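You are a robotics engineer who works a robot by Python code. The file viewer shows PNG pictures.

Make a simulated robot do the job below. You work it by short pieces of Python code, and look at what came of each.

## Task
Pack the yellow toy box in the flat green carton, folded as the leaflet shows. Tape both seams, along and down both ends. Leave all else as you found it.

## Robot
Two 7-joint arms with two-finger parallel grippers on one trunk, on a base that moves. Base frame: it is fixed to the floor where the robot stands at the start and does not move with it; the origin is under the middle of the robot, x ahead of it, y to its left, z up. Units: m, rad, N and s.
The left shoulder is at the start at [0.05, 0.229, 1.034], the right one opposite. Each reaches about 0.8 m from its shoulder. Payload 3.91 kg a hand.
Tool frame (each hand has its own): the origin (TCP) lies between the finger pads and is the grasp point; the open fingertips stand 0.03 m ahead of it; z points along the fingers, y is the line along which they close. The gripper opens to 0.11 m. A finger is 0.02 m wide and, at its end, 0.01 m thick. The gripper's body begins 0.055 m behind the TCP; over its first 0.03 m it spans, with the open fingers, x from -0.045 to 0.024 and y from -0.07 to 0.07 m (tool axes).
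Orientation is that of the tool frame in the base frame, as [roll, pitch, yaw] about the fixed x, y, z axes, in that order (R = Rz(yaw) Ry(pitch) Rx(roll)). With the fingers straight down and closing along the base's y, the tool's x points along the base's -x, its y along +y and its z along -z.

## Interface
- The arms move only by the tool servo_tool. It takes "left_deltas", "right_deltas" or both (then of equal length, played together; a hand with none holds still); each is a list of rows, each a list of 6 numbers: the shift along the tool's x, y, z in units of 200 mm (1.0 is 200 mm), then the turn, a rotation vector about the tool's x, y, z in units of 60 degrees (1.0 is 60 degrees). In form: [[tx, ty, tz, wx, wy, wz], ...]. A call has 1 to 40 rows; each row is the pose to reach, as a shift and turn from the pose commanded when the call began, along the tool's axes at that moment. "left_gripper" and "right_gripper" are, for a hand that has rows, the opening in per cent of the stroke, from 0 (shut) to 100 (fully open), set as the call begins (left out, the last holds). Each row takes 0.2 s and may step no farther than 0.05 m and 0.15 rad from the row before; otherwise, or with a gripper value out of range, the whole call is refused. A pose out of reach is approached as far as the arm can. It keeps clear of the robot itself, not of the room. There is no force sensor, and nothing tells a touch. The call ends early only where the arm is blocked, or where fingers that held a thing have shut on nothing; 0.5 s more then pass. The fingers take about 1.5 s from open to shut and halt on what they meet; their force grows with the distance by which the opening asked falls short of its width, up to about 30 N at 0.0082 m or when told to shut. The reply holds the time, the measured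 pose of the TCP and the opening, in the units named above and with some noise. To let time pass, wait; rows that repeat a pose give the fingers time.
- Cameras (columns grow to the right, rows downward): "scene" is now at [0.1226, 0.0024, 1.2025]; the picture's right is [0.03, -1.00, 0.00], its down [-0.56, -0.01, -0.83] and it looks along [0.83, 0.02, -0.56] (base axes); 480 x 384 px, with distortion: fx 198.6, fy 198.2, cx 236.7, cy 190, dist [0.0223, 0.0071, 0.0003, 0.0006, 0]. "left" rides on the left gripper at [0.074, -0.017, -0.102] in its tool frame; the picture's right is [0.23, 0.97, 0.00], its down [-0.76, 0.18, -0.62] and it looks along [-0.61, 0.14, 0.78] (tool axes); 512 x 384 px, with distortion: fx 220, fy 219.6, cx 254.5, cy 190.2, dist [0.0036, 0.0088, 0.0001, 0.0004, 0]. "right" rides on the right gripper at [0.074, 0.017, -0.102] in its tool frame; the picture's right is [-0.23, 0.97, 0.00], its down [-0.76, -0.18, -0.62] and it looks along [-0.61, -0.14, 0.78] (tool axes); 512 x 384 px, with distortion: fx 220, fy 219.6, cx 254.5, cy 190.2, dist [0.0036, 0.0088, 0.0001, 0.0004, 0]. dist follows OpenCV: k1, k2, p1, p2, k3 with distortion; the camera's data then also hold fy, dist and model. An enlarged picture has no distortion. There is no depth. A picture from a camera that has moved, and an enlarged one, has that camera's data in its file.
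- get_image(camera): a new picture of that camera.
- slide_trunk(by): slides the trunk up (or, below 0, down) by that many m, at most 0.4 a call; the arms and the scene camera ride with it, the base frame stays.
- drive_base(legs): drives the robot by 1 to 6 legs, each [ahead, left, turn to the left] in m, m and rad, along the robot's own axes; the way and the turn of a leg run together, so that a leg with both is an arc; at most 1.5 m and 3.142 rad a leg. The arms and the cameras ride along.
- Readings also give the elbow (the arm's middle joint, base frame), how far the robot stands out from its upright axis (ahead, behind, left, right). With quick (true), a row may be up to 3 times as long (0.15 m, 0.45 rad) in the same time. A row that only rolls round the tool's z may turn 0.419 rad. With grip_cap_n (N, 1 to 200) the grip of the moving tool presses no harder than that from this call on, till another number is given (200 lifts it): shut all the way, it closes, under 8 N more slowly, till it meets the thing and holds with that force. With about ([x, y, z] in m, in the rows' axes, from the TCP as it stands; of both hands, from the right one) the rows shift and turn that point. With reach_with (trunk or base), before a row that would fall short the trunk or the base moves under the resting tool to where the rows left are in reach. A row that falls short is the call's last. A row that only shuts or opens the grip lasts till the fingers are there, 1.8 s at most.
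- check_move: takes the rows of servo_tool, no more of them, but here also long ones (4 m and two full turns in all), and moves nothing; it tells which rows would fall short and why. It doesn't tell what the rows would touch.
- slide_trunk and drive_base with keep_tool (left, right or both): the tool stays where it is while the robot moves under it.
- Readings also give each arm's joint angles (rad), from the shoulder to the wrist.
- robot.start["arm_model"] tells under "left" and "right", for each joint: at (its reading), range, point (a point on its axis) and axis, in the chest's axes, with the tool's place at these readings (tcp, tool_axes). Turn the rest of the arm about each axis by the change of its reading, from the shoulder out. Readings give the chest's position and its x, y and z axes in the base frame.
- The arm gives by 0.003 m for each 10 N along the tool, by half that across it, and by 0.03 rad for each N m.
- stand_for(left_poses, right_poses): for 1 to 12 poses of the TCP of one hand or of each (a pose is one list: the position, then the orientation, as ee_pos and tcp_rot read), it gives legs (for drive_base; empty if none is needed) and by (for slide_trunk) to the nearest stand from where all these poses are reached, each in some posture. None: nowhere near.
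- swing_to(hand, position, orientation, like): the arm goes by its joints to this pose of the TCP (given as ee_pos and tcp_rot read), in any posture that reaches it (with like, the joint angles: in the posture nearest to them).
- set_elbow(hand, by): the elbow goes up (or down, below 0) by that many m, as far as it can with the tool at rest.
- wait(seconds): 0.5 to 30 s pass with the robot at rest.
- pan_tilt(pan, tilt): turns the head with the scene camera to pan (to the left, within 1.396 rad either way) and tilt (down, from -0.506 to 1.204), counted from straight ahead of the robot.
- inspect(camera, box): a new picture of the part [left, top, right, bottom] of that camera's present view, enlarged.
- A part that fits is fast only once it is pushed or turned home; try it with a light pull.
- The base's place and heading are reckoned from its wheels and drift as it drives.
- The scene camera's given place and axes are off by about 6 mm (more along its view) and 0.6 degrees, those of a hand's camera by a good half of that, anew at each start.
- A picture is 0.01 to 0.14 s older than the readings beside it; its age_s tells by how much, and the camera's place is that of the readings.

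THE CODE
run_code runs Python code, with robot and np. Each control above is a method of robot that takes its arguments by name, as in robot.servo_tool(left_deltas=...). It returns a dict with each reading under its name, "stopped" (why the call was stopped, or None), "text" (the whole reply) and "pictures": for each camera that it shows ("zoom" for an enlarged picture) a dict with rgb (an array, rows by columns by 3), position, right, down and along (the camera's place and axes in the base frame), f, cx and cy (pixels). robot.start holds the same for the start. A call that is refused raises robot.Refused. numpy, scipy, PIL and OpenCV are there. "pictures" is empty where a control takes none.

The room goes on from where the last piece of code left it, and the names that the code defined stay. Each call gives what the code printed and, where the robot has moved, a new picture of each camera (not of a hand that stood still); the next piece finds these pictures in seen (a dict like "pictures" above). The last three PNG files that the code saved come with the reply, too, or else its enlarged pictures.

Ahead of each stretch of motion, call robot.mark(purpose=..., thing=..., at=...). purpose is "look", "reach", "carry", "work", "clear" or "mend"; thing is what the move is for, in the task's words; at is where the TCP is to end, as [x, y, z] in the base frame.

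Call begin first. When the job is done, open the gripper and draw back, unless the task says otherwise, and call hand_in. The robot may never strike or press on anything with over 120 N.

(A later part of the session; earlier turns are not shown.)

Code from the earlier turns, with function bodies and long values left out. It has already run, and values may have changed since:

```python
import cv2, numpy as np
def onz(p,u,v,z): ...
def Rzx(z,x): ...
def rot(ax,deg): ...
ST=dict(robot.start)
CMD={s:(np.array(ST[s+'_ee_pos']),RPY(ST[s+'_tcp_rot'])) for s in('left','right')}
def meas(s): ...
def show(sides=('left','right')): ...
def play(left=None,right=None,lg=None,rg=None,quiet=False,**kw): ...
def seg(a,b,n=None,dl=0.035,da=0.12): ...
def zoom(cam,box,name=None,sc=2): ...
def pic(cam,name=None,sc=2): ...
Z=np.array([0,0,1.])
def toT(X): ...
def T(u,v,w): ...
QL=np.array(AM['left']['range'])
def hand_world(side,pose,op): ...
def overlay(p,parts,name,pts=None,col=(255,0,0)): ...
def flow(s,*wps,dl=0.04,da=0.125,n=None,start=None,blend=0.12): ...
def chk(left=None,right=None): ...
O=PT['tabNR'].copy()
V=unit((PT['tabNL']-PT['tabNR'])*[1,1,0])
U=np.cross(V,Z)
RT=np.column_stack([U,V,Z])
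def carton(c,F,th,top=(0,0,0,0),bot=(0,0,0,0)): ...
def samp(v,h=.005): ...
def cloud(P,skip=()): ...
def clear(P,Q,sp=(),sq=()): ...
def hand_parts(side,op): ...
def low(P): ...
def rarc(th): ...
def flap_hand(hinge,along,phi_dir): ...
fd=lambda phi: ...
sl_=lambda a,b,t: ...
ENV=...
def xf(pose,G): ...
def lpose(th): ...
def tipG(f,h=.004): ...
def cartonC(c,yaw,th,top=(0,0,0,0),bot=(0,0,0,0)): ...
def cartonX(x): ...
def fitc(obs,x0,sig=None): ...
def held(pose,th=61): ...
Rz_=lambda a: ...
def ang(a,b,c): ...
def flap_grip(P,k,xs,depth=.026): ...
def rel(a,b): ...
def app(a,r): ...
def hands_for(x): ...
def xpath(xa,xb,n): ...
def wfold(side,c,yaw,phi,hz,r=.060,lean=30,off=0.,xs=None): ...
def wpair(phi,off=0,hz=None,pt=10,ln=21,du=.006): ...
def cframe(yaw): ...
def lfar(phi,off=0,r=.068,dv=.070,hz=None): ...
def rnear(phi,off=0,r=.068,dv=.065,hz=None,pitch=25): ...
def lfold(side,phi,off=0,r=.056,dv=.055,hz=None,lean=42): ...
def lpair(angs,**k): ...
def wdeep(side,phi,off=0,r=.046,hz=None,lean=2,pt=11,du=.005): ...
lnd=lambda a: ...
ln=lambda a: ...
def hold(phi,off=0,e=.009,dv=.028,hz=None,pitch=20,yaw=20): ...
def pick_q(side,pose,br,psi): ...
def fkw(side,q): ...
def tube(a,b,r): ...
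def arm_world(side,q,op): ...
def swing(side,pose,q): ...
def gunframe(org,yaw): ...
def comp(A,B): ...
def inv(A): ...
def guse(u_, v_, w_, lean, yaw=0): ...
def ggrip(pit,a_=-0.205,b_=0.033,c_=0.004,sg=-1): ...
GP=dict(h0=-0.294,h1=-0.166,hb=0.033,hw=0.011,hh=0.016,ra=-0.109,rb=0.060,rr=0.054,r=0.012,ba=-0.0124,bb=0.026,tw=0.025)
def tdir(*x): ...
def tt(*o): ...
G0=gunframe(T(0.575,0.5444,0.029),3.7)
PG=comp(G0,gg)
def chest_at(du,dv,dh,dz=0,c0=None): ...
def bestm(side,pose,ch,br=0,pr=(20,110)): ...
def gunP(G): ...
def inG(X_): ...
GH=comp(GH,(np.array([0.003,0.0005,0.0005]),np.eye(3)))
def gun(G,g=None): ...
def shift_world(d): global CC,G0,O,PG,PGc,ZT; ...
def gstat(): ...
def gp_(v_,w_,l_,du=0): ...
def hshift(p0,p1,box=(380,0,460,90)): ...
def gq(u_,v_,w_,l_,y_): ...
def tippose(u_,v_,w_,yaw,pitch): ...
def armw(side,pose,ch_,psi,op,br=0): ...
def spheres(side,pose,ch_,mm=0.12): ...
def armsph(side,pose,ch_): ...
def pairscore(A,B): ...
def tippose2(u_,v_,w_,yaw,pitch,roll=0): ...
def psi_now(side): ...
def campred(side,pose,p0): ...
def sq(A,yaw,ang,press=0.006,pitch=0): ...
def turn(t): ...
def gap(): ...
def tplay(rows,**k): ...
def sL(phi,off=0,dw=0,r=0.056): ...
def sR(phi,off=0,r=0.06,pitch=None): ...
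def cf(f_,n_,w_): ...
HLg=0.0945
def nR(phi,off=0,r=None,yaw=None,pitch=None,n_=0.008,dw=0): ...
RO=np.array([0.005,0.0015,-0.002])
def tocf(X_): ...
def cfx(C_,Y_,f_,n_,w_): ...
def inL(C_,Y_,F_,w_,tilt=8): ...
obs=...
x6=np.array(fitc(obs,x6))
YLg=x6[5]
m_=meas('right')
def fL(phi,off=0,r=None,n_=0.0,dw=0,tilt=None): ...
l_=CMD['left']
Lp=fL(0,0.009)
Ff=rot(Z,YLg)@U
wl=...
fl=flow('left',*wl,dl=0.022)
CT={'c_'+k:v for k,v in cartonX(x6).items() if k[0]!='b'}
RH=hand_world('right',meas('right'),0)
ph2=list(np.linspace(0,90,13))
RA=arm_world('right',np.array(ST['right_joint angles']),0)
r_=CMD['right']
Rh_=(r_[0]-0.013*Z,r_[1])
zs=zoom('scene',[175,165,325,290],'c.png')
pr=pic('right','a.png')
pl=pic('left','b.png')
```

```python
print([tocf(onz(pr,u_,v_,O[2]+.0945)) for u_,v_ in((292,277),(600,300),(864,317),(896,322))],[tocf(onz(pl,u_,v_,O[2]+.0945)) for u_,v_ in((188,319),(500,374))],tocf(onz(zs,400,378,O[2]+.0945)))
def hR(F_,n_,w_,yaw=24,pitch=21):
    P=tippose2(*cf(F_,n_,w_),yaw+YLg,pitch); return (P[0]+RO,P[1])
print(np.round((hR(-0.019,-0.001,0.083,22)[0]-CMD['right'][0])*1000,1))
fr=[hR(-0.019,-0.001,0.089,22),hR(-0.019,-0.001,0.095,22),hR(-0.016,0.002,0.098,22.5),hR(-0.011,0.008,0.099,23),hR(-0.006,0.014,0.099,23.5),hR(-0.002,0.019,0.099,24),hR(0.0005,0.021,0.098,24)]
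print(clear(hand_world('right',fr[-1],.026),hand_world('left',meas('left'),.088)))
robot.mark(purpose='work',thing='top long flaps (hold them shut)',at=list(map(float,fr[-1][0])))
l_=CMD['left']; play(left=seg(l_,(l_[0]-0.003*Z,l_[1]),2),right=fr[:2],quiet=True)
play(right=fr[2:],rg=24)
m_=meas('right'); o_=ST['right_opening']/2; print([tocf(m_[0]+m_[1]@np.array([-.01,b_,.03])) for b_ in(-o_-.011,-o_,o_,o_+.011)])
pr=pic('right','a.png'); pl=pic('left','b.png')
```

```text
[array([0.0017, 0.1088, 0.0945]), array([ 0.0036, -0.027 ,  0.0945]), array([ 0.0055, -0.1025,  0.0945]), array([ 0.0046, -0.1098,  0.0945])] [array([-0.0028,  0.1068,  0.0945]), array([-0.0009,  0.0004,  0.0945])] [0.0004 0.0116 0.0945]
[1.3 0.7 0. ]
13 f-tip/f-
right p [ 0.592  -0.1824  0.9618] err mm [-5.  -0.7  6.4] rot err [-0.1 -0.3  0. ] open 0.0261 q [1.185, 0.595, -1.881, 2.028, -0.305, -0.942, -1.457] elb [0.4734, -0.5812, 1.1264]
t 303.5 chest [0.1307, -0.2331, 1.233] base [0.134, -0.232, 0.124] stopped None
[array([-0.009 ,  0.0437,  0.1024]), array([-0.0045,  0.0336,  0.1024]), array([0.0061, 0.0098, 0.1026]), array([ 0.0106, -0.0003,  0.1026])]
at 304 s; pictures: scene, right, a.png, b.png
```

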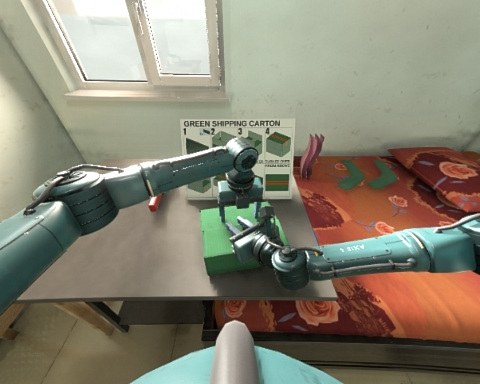

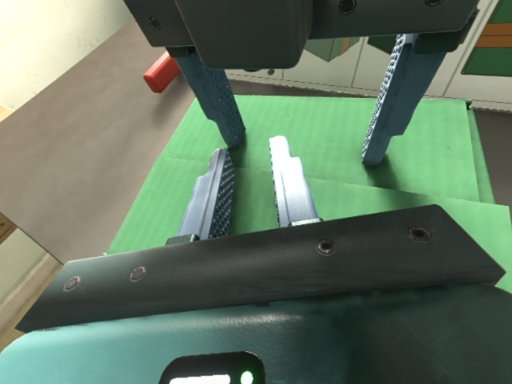

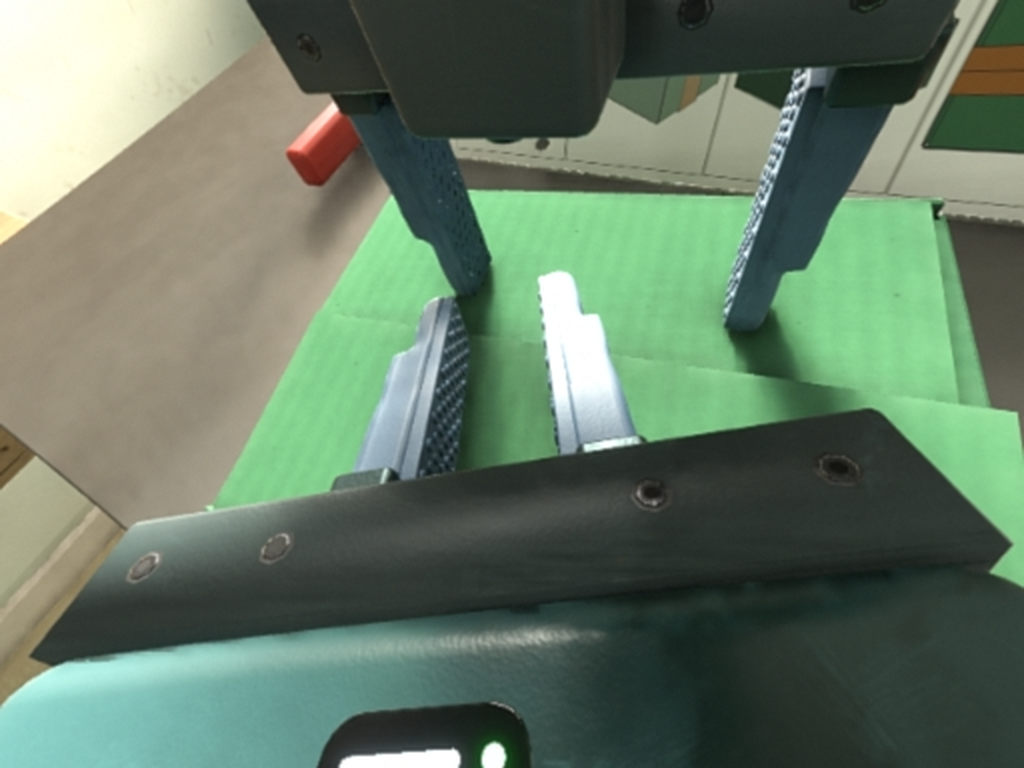

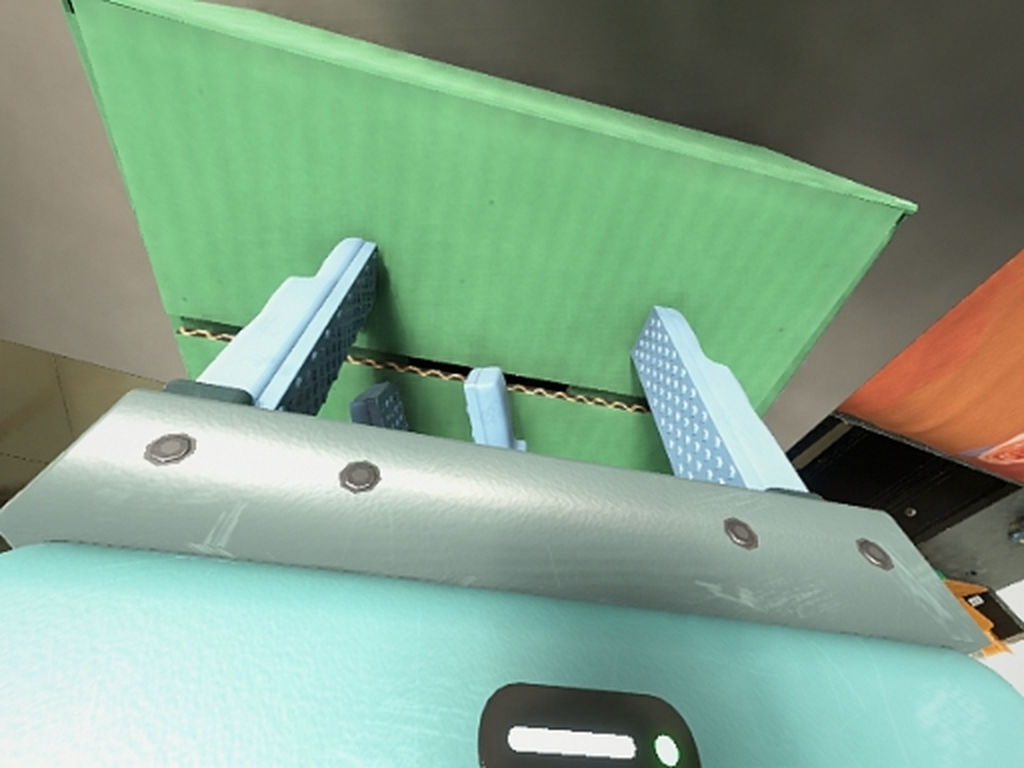

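```python
play(right=[hR(0.002,0.021,0.093),hR(0.002,0.021,0.087),hR(0.002,0.021,0.082)],quiet=True)
robot.mark(purpose='reach',thing='tape gun',at=list(map(float,PG[0])))
l_=CMD['left']; play(left=[(l_[0]+h_*Z+d_*V,l_[1]) for h_,d_ in((0.006,0),(0.014,0),(0.026,0.003),(0.042,0.012))]); show()
m_=meas('right'); o_=ST['right_opening']/2; print([tocf(m_[0]+m_[1]@np.array([-.01,b_,.03])) for b_ in(-o_-.011,-o_,o_,o_+.011)])
pr=pic('right','a.png'); pl=pic('left','b.png'); zs=zoom('scene',[175,165,325,290],'c.png')
```

```text
left p [ 0.6441 -0.1682  0.9958] err mm [-0.2 -0.7 -2.3] rot err [ 0.  -0.3  0.2] open 0.0876 q [1.391, 0.152, -1.452, 1.258, 1.339, -1.59, -1.897] elb [0.4533, 0.0664, 1.1787]
t 306.4 chest [0.1305, -0.2334, 1.2318] base [0.134, -0.232, 0.124] stopped None
left p [ 0.6441 -0.1682  0.9958] err mm [-0.2 -0.7 -2.3] rot err [ 0.  -0.3  0.2] open 0.0876 q [1.391, 0.152, -1.452, 1.258, 1.339, -1.59, -1.897] elb [0.4533, 0.0664, 1.1787]
right p [ 0.5919 -0.1825  0.9537] err mm [-6.5 -1.2 14.3] rot err [ 0.1 -0.5  0. ] open 0.0261 q [1.182, 0.583, -1.899, 2.009, -0.33, -0.942, -1.433] elb [0.4748, -0.5779, 1.1243]
t 306.4 chest [0.1305, -0.2334, 1.2318] base [0.134, -0.232, 0.124] stopped None
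[array([-0.009 ,  0.0436,  0.0944]), array([-0.0045,  0.0336,  0.0944]), array([0.0061, 0.0098, 0.0946]), array([ 0.0106, -0.0003,  0.0946])]
at 306 s; pictures: scene, right, left, a.png, b.png, c.png
```

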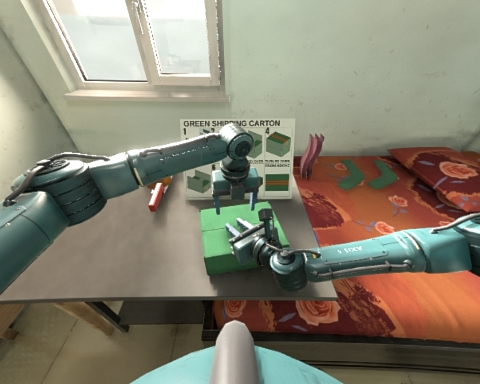

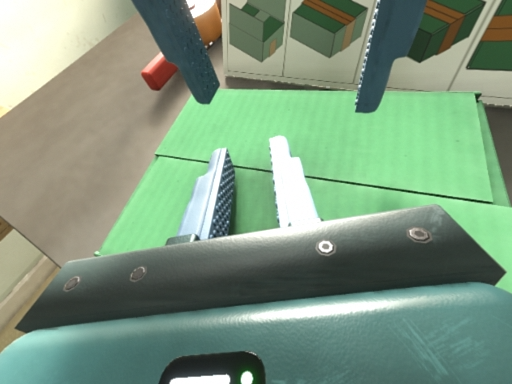

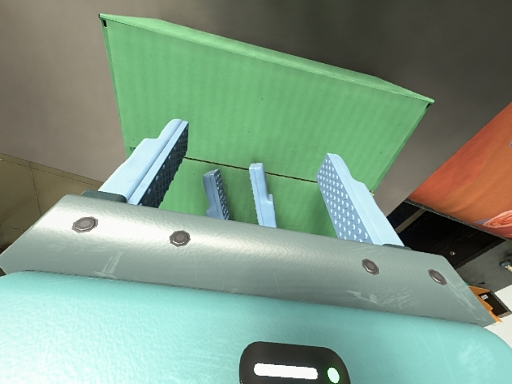

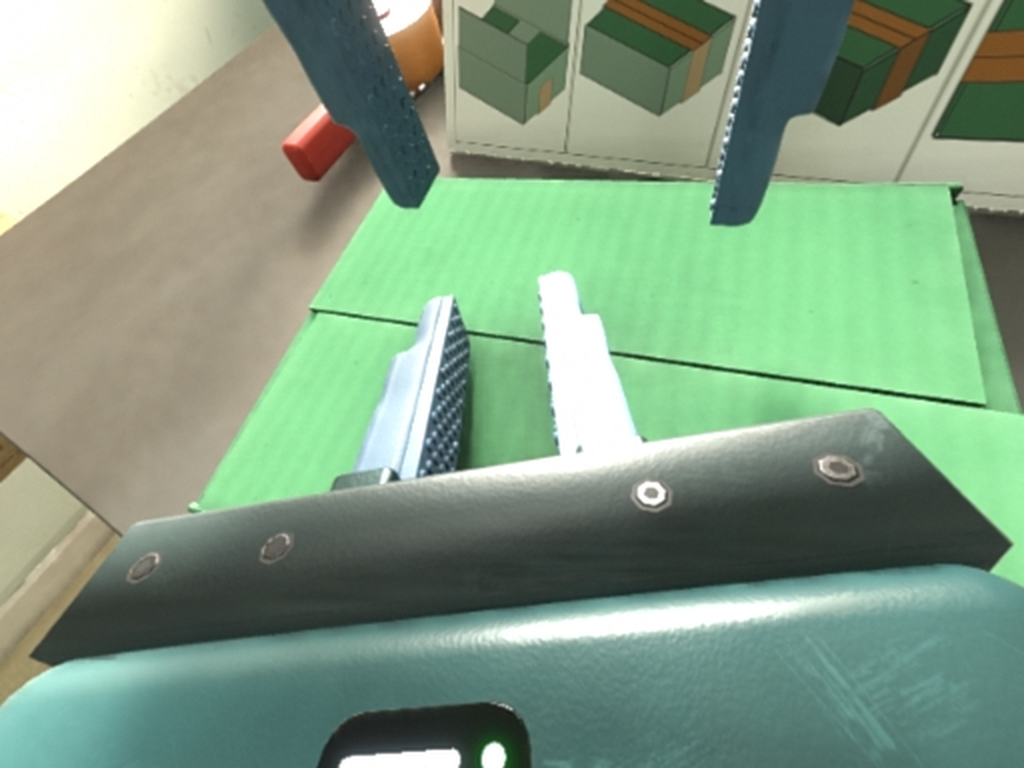

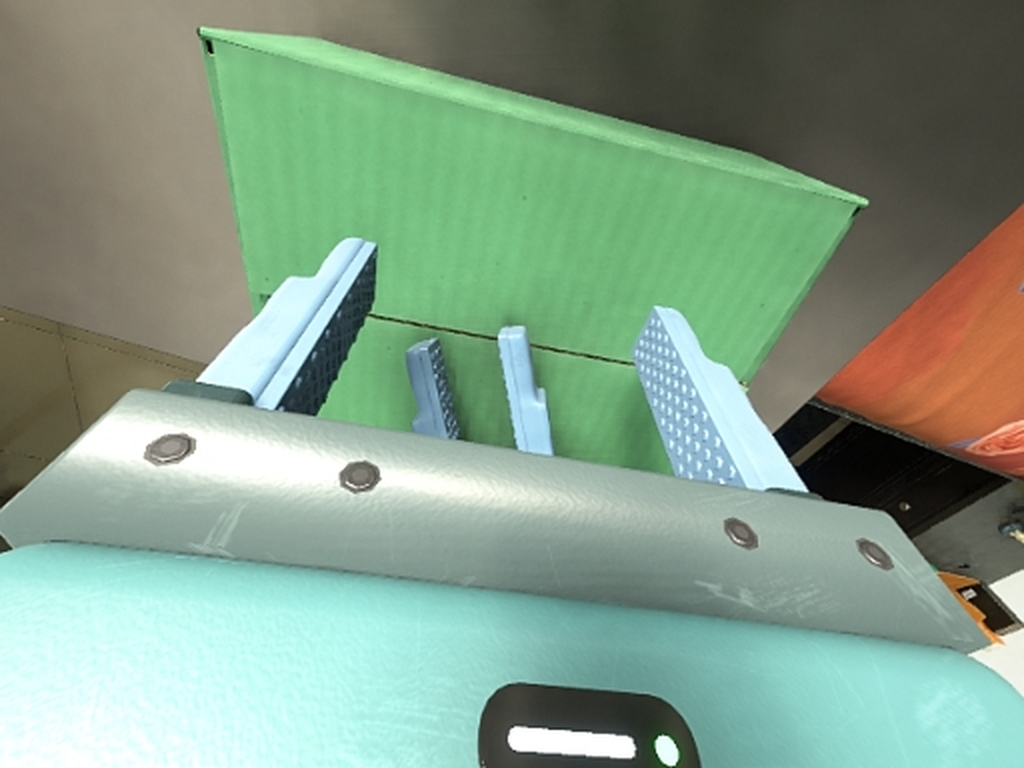

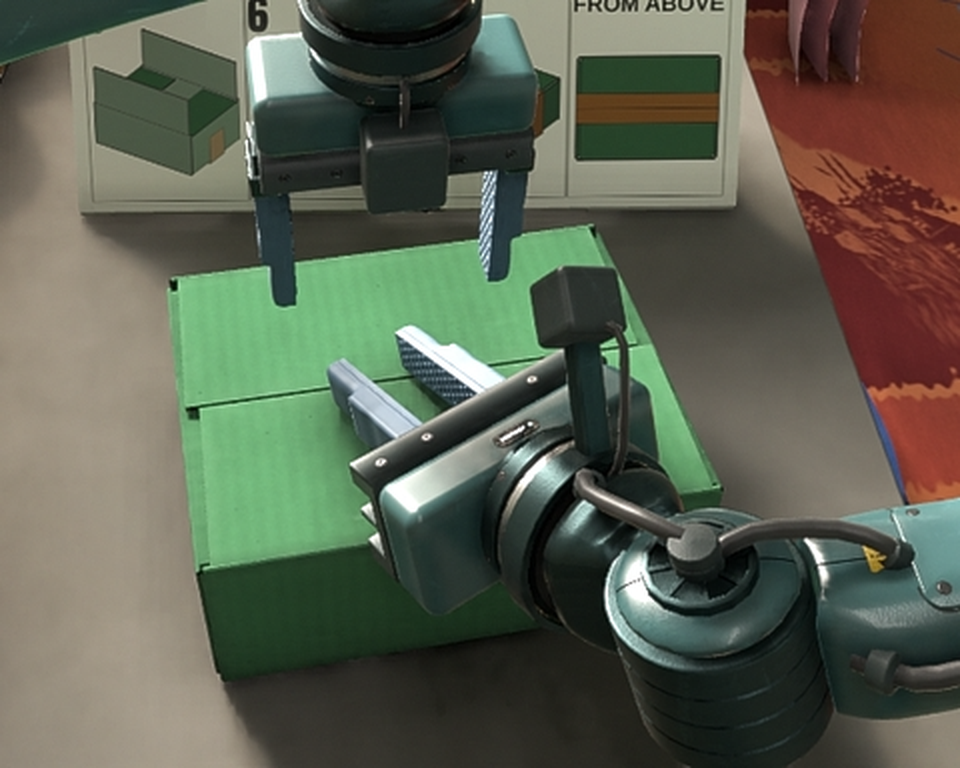

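```python
import inspect
show()
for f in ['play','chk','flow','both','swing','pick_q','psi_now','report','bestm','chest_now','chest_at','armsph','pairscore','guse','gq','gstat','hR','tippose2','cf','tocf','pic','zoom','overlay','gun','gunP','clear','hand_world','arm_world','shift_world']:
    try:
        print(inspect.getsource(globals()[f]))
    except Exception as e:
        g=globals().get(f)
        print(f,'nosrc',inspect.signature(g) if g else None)
pic('scene','a.png')
zoom('scene',[175,165,325,290],'b.png')
pic('left','c.png')
```

```text
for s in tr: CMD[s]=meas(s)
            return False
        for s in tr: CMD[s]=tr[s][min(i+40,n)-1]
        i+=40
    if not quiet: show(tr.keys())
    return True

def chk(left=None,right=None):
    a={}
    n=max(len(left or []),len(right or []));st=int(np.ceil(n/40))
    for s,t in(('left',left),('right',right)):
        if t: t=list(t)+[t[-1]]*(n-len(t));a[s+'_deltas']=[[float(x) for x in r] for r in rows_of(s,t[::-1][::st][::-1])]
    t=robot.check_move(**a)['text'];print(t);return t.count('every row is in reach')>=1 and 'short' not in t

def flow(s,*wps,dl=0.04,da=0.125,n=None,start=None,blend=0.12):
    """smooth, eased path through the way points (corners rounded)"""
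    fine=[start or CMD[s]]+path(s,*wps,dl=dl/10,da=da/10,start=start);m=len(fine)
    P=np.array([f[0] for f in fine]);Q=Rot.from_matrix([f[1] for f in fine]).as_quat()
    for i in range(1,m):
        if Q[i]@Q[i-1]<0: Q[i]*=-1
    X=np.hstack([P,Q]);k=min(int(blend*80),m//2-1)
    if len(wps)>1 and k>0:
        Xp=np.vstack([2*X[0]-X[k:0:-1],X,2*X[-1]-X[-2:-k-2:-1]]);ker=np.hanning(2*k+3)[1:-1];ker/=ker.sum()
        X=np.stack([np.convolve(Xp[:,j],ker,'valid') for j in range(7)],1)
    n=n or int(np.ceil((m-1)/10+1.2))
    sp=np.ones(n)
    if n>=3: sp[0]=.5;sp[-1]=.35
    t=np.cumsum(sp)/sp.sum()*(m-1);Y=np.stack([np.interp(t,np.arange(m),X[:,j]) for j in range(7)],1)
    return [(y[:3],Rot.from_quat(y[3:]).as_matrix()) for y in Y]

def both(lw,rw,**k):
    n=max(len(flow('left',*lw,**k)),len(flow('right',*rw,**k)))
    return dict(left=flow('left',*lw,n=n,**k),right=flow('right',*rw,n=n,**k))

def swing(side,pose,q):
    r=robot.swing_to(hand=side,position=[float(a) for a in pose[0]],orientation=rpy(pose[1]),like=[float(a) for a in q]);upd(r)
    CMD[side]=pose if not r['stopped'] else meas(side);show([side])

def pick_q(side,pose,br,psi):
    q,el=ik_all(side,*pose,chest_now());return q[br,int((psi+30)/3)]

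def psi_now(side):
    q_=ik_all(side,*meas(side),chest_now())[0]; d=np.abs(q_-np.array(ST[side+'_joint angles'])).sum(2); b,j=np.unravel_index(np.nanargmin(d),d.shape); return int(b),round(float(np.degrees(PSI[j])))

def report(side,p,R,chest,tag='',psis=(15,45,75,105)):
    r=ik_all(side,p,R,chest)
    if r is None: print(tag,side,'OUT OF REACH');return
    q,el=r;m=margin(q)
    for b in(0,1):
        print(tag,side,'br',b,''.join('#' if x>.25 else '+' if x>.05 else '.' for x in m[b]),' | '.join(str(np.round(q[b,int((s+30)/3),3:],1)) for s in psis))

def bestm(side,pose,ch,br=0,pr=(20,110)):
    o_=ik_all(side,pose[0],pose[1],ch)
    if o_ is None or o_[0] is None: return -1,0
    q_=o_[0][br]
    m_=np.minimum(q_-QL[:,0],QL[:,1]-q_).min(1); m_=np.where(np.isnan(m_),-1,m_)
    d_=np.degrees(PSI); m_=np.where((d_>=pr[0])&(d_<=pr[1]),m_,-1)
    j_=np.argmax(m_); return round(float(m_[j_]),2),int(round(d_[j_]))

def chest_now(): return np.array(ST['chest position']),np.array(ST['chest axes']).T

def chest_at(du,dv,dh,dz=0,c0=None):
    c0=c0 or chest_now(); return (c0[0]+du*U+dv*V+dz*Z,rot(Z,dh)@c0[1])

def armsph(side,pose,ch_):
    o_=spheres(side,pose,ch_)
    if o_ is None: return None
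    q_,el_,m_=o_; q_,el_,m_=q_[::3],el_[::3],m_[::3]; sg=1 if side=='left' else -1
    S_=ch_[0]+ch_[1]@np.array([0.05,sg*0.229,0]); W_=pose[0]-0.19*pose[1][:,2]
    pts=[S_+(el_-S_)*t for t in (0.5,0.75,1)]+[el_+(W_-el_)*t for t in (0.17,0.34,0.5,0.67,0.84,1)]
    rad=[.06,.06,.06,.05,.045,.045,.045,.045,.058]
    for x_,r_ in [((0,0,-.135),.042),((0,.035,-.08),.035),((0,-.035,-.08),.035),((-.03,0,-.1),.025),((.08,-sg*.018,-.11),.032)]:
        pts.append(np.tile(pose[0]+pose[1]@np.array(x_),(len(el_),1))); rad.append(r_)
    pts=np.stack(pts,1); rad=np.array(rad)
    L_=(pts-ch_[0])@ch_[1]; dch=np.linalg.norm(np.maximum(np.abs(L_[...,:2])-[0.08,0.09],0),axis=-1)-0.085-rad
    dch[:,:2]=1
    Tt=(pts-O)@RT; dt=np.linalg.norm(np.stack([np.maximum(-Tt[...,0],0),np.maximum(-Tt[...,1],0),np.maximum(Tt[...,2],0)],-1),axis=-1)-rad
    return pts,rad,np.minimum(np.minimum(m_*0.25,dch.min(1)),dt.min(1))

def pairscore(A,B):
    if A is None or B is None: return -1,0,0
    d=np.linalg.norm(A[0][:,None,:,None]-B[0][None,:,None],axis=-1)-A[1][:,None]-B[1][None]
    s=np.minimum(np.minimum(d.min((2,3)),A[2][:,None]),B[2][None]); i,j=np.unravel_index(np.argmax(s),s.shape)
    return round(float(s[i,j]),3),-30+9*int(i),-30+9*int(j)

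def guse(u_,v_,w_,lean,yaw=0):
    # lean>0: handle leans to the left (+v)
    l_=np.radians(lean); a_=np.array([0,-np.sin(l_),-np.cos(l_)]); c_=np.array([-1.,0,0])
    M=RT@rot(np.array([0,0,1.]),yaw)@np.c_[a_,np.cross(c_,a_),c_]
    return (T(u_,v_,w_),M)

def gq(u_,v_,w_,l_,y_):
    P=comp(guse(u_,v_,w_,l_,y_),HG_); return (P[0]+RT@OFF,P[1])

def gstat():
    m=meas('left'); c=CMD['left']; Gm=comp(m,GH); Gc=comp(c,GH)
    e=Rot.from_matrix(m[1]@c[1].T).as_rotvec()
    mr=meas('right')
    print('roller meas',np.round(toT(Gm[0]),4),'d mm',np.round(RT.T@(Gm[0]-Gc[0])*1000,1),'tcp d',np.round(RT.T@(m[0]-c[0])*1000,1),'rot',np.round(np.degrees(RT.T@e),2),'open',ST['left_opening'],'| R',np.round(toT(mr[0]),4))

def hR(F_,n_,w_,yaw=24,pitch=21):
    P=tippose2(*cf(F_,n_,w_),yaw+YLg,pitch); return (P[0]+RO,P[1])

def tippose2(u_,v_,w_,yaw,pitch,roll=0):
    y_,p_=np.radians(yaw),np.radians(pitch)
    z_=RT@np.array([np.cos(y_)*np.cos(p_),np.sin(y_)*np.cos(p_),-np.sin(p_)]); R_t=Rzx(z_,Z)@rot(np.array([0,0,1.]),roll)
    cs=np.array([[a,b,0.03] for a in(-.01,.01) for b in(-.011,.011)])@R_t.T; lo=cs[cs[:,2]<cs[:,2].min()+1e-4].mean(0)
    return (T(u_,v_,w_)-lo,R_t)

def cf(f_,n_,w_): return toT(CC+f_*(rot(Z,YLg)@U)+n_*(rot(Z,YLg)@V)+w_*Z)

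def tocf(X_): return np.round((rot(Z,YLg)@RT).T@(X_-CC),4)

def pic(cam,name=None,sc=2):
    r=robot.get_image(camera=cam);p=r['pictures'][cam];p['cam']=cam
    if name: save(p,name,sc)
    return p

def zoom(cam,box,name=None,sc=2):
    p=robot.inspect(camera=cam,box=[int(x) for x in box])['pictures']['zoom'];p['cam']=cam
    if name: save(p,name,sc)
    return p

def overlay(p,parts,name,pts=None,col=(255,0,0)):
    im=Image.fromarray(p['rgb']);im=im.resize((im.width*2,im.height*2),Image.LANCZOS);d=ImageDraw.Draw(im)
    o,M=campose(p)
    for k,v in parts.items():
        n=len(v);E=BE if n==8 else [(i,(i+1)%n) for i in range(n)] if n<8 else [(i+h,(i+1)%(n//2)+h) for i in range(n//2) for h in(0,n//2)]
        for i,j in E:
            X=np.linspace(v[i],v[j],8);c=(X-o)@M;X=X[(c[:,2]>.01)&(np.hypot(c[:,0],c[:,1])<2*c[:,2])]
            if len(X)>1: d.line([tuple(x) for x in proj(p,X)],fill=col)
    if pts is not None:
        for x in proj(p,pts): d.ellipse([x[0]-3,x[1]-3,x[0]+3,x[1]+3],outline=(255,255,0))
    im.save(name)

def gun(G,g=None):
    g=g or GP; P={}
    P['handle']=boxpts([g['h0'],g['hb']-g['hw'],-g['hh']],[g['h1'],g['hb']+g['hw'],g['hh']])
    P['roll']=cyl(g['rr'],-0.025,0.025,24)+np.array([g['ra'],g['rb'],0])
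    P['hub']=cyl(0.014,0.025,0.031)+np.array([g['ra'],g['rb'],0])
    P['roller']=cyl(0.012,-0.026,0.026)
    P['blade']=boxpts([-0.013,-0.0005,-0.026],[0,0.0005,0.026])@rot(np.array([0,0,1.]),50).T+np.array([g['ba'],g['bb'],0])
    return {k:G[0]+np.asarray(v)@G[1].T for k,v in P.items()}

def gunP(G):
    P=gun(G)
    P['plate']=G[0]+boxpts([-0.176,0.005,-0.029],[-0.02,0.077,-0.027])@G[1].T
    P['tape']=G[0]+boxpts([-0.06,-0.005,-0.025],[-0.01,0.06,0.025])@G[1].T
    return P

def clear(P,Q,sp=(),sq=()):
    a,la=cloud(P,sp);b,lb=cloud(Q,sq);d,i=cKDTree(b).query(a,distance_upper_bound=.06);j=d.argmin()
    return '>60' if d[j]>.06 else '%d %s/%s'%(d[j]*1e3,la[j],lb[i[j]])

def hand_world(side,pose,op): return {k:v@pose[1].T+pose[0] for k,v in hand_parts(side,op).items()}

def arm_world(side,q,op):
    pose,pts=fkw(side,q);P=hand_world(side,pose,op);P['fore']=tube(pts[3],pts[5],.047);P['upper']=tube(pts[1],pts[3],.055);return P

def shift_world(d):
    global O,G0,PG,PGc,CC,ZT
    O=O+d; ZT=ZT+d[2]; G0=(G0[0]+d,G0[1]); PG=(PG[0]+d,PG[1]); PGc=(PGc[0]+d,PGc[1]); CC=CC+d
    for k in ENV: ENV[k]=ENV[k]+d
at 306 s; pictures: a.png, b.png, c.png
```

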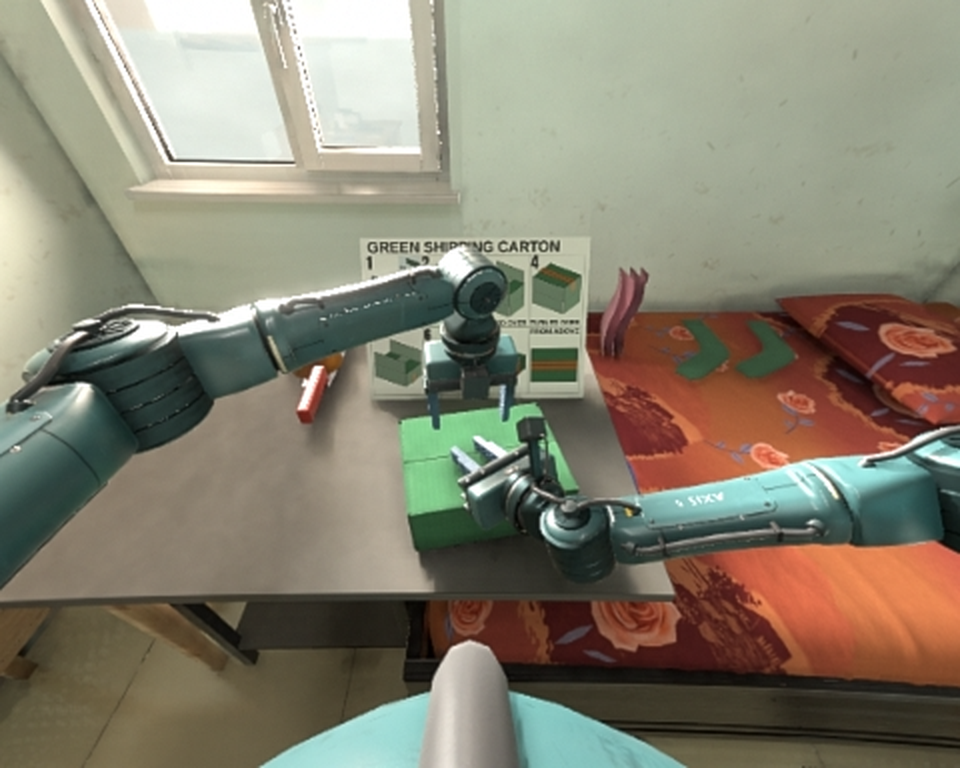

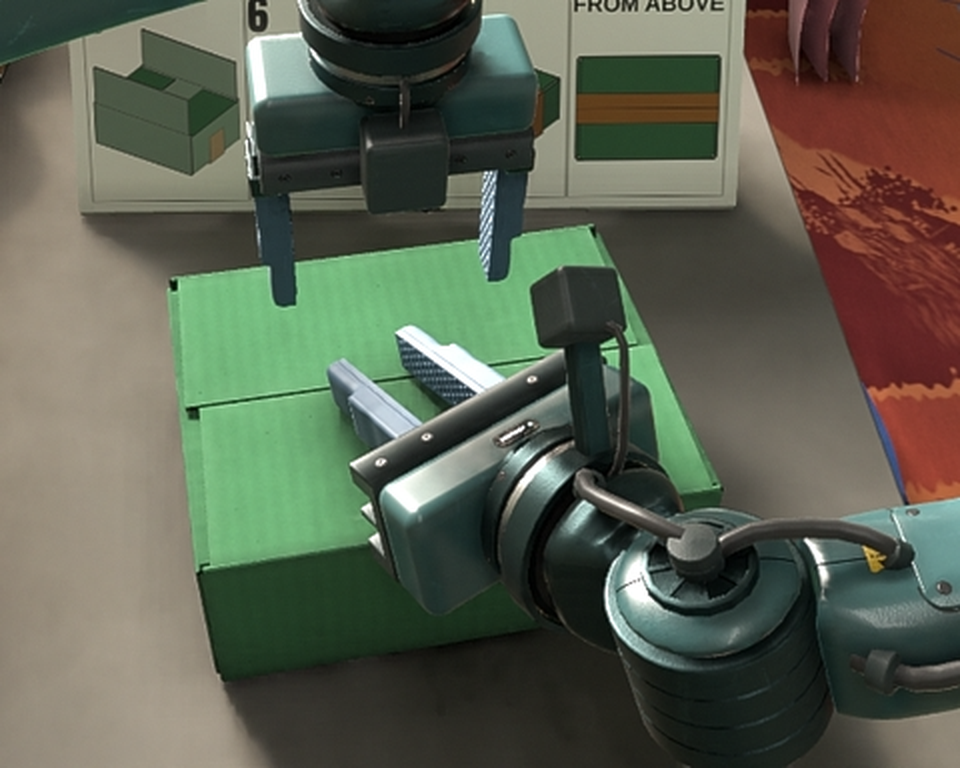

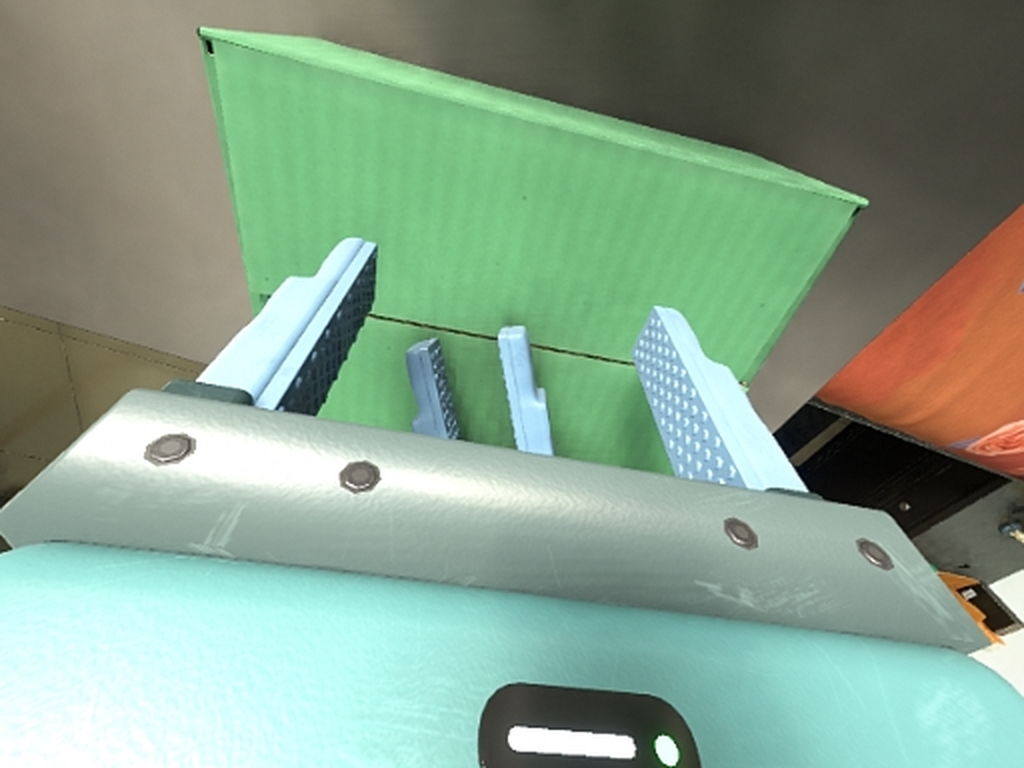

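```python
show()
print('PG',toT(PG[0]),np.round(RT.T@PG[1],2))
print('G0',toT(G0[0]),np.round(RT.T@G0[1],2))
print('now',toT(CMD['left'][0]),np.round(RT.T@CMD['left'][1],2))
print('GH',np.round(GH[0],4),np.round(GH[1],2)); print(GP)
W1=(T(0.24,0.44,0.235),Rzx(tdir(.35,-.35,-.87),tdir(.5,.8,0)))
W2=(T(0.29,0.54,0.19),Rzx(tdir(.5,-.05,-.86),tdir(-.6,.6,-.4)))
PRE=(PG[0]-0.035*PG[1][:,2]+0.05*Z,PG[1])
tr=flow('left',W1,W2,PRE)
print(len(tr)); chk(left=tr)
RA=arm_world('right',ST['right_joint angles'],0.026)
for p in tr[::3]:
    H=hand_world('left',p,0.088)
    print(np.round(toT(p[0]),3),clear(H,RA),clear(H,{'leaf':ENV['leaf']}),clear(H,gunP(G0)))
print(QL)
```

```text
left p [ 0.6441 -0.1682  0.9958] err mm [-0.2 -0.7 -2.3] rot err [ 0.  -0.3  0.2] open 0.0876 q [1.391, 0.152, -1.452, 1.258, 1.339, -1.59, -1.897] elb [0.4533, 0.0664, 1.1787]
right p [ 0.5919 -0.1825  0.9537] err mm [-6.5 -1.2 14.3] rot err [ 0.1 -0.5  0. ] open 0.0261 q [1.182, 0.583, -1.899, 2.009, -0.33, -0.942, -1.433] elb [0.4748, -0.5779, 1.1243]
t 306.4 chest [0.1305, -0.2334, 1.2318] base [0.134, -0.232, 0.124] stopped None
PG [0.3733 0.5644 0.037 ] [[-0.81 -0.06  0.59]
 [-0.05  1.    0.04]
 [-0.59  0.   -0.81]]
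G0 [0.575  0.5444 0.029 ] [[ 1.   -0.06  0.  ]
 [ 0.06  1.    0.  ]
 [ 0.    0.    1.  ]]
now [0.1825 0.2625 0.1588] [[ 0.99  0.16  0.03]
 [ 0.16 -0.99  0.01]
 [ 0.03 -0.   -1.  ]]
GH [-0.1576 -0.0336  0.1264] [[-0.81 -0.   -0.59]
 [-0.    1.   -0.  ]
 [ 0.59  0.   -0.81]]
{'h0': -0.294, 'h1': -0.166, 'hb': 0.033, 'hw': 0.011, 'hh': 0.016, 'ra': -0.107, 'rb': 0.061, 'rr': 0.0545, 'r': 0.012, 'ba': -0.0115, 'bb': 0.0257, 'tw': 0.025}
27
every row is in reach
[0.186 0.274 0.164] 38 f+tip/f+ >60 >60
[0.208 0.341 0.192] >60 >60 >60
[0.229 0.407 0.221] >60 >60 >60
[0.247 0.453 0.229] >60 >60 >60
[0.26  0.479 0.217] >60 >60 >60
[0.273 0.505 0.206] >60 >60 >60
[0.285 0.531 0.194] >60 >60 >60
[0.309 0.547 0.167] >60 >60 >60
[0.339 0.558 0.131] >60 >60 >60
[[-1.1519  2.9671]
 [-0.4014  2.5656]
 [-2.5656  2.5656]
 [ 0.0349  2.5133]
 [-2.8623  2.8623]
 [-2.0071  2.0071]
 [-3.002   3.002 ]]
at 306 s; pictures: scene
```

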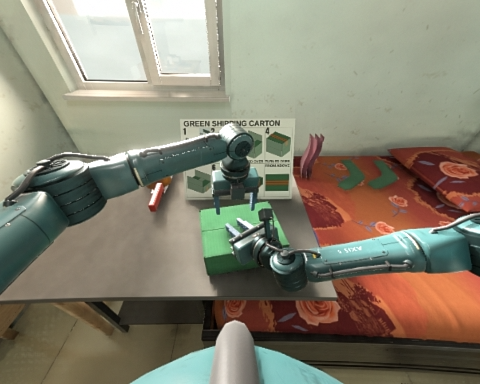

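```python
robot.mark(purpose='reach',thing='tape gun',at=[float(x) for x in PG[0]])
play(left=tr,lg=48)
p=pic('left'); overlay(p,gun(G0),'a.png')
p2=zoom('scene',[120,150,200,225]); overlay(p2,gun(G0),'b.png')
show(['right'])
```

```text
left p [0.7768 0.1513 0.9534] err mm [-0.9  0.2 -1.2] rot err [ 0.3 -0.2  0.1] open 0.0524 q [1.065, 0.574, -1.007, 1.061, 0.784, -1.019, 0.501] elb [0.3746, 0.1853, 1.1127]
t 312.4 chest [0.1305, -0.2334, 1.2321] base [0.134, -0.232, 0.124] stopped None
right p [ 0.592  -0.1825  0.9537] err mm [-6.4 -1.2 14.3] rot err [ 0.1 -0.5  0. ] open 0.0261 q [1.18, 0.583, -1.899, 2.007, -0.332, -0.944, -1.431] elb [0.4748, -0.5779, 1.1243]
t 312.4 chest [0.1305, -0.2334, 1.2321] base [0.134, -0.232, 0.124] stopped None
at 312 s; pictures: scene, left, a.png, b.png
```

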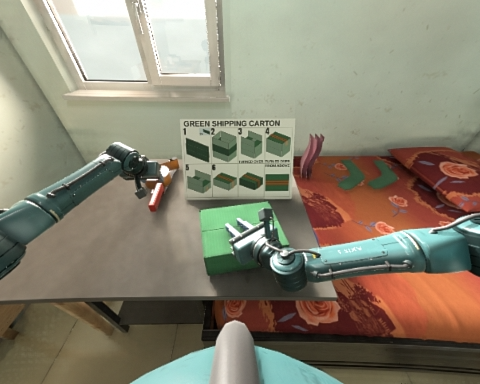

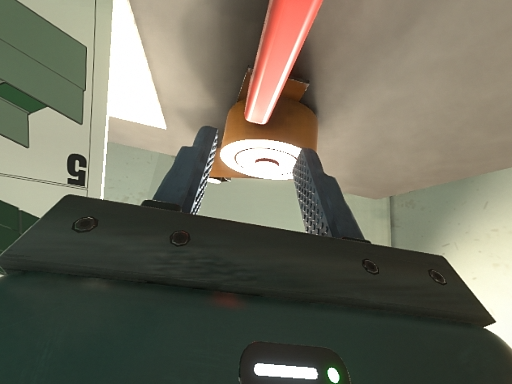

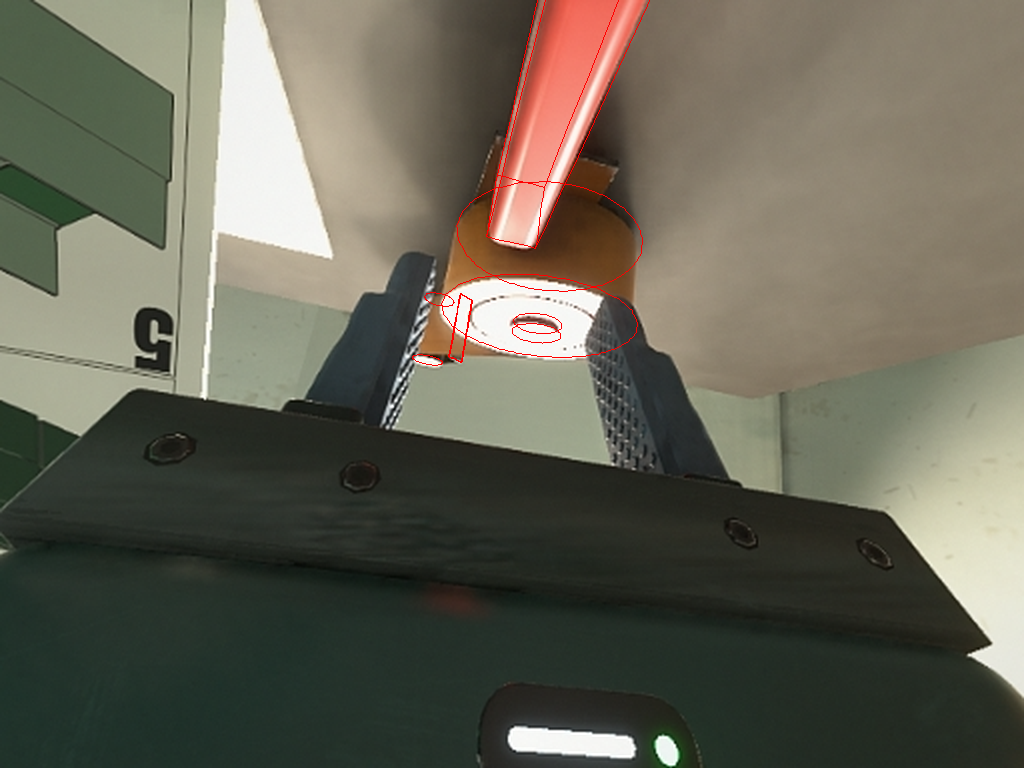

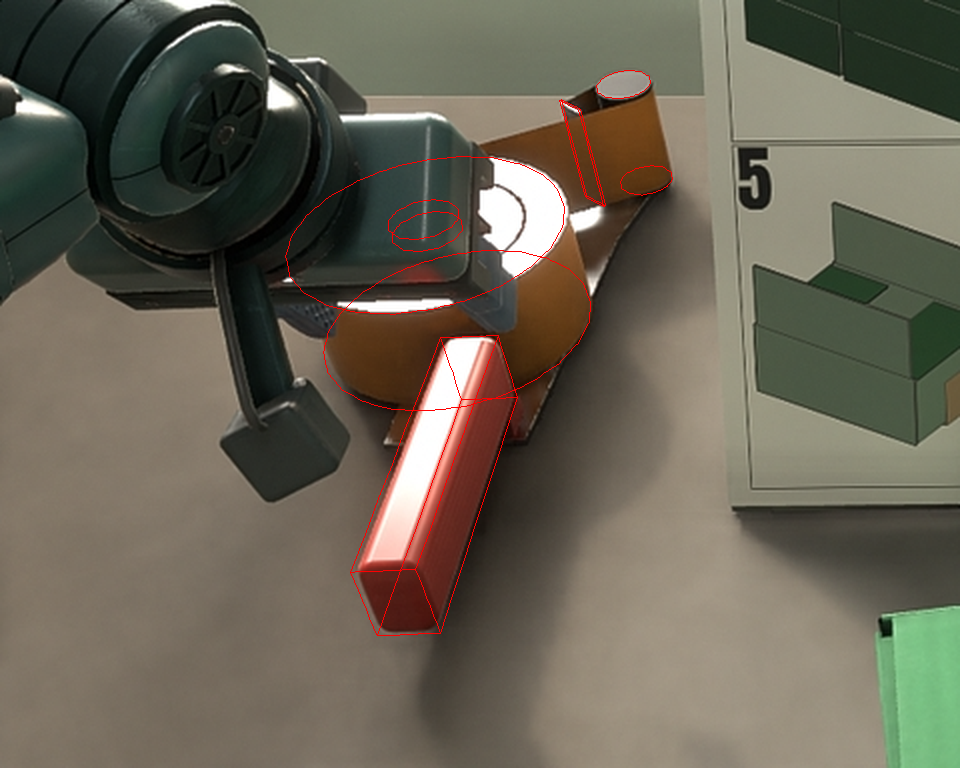

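```python
tr=flow('left',(PG[0]-0.008*PG[1][:,2]+0.02*Z,PG[1]),PG,dl=0.025)
play(left=tr,quiet=True)
play(left=[PG],lg=0)
p=pic('left'); overlay(p,gun(comp(meas('left'),GH)),'a.png')
p2=zoom('scene',[120,150,200,225]); overlay(p2,gun(comp(meas('left'),GH)),'b.png')
print(x6)
```

```text
left p [0.7987 0.1553 0.8757] err mm [ 0.7  0.4 -0.6] rot err [ 0.  -0.1 -0. ] open 0.0217 q [1.038, 0.393, -1.0, 0.667, 0.805, -0.785, 0.337] elb [0.3955, 0.1374, 1.09]
t 314.5 chest [0.1305, -0.2334, 1.232] base [0.134, -0.2321, 0.124] stopped None
[151.98   245.6329  48.1662  -1.4391   1.0746   9.0623  92.3466  87.0451
  89.1204  -0.4185  87.8329  90.      93.      90.      93.    ]
at 315 s; pictures: scene, left, a.png, b.png
```

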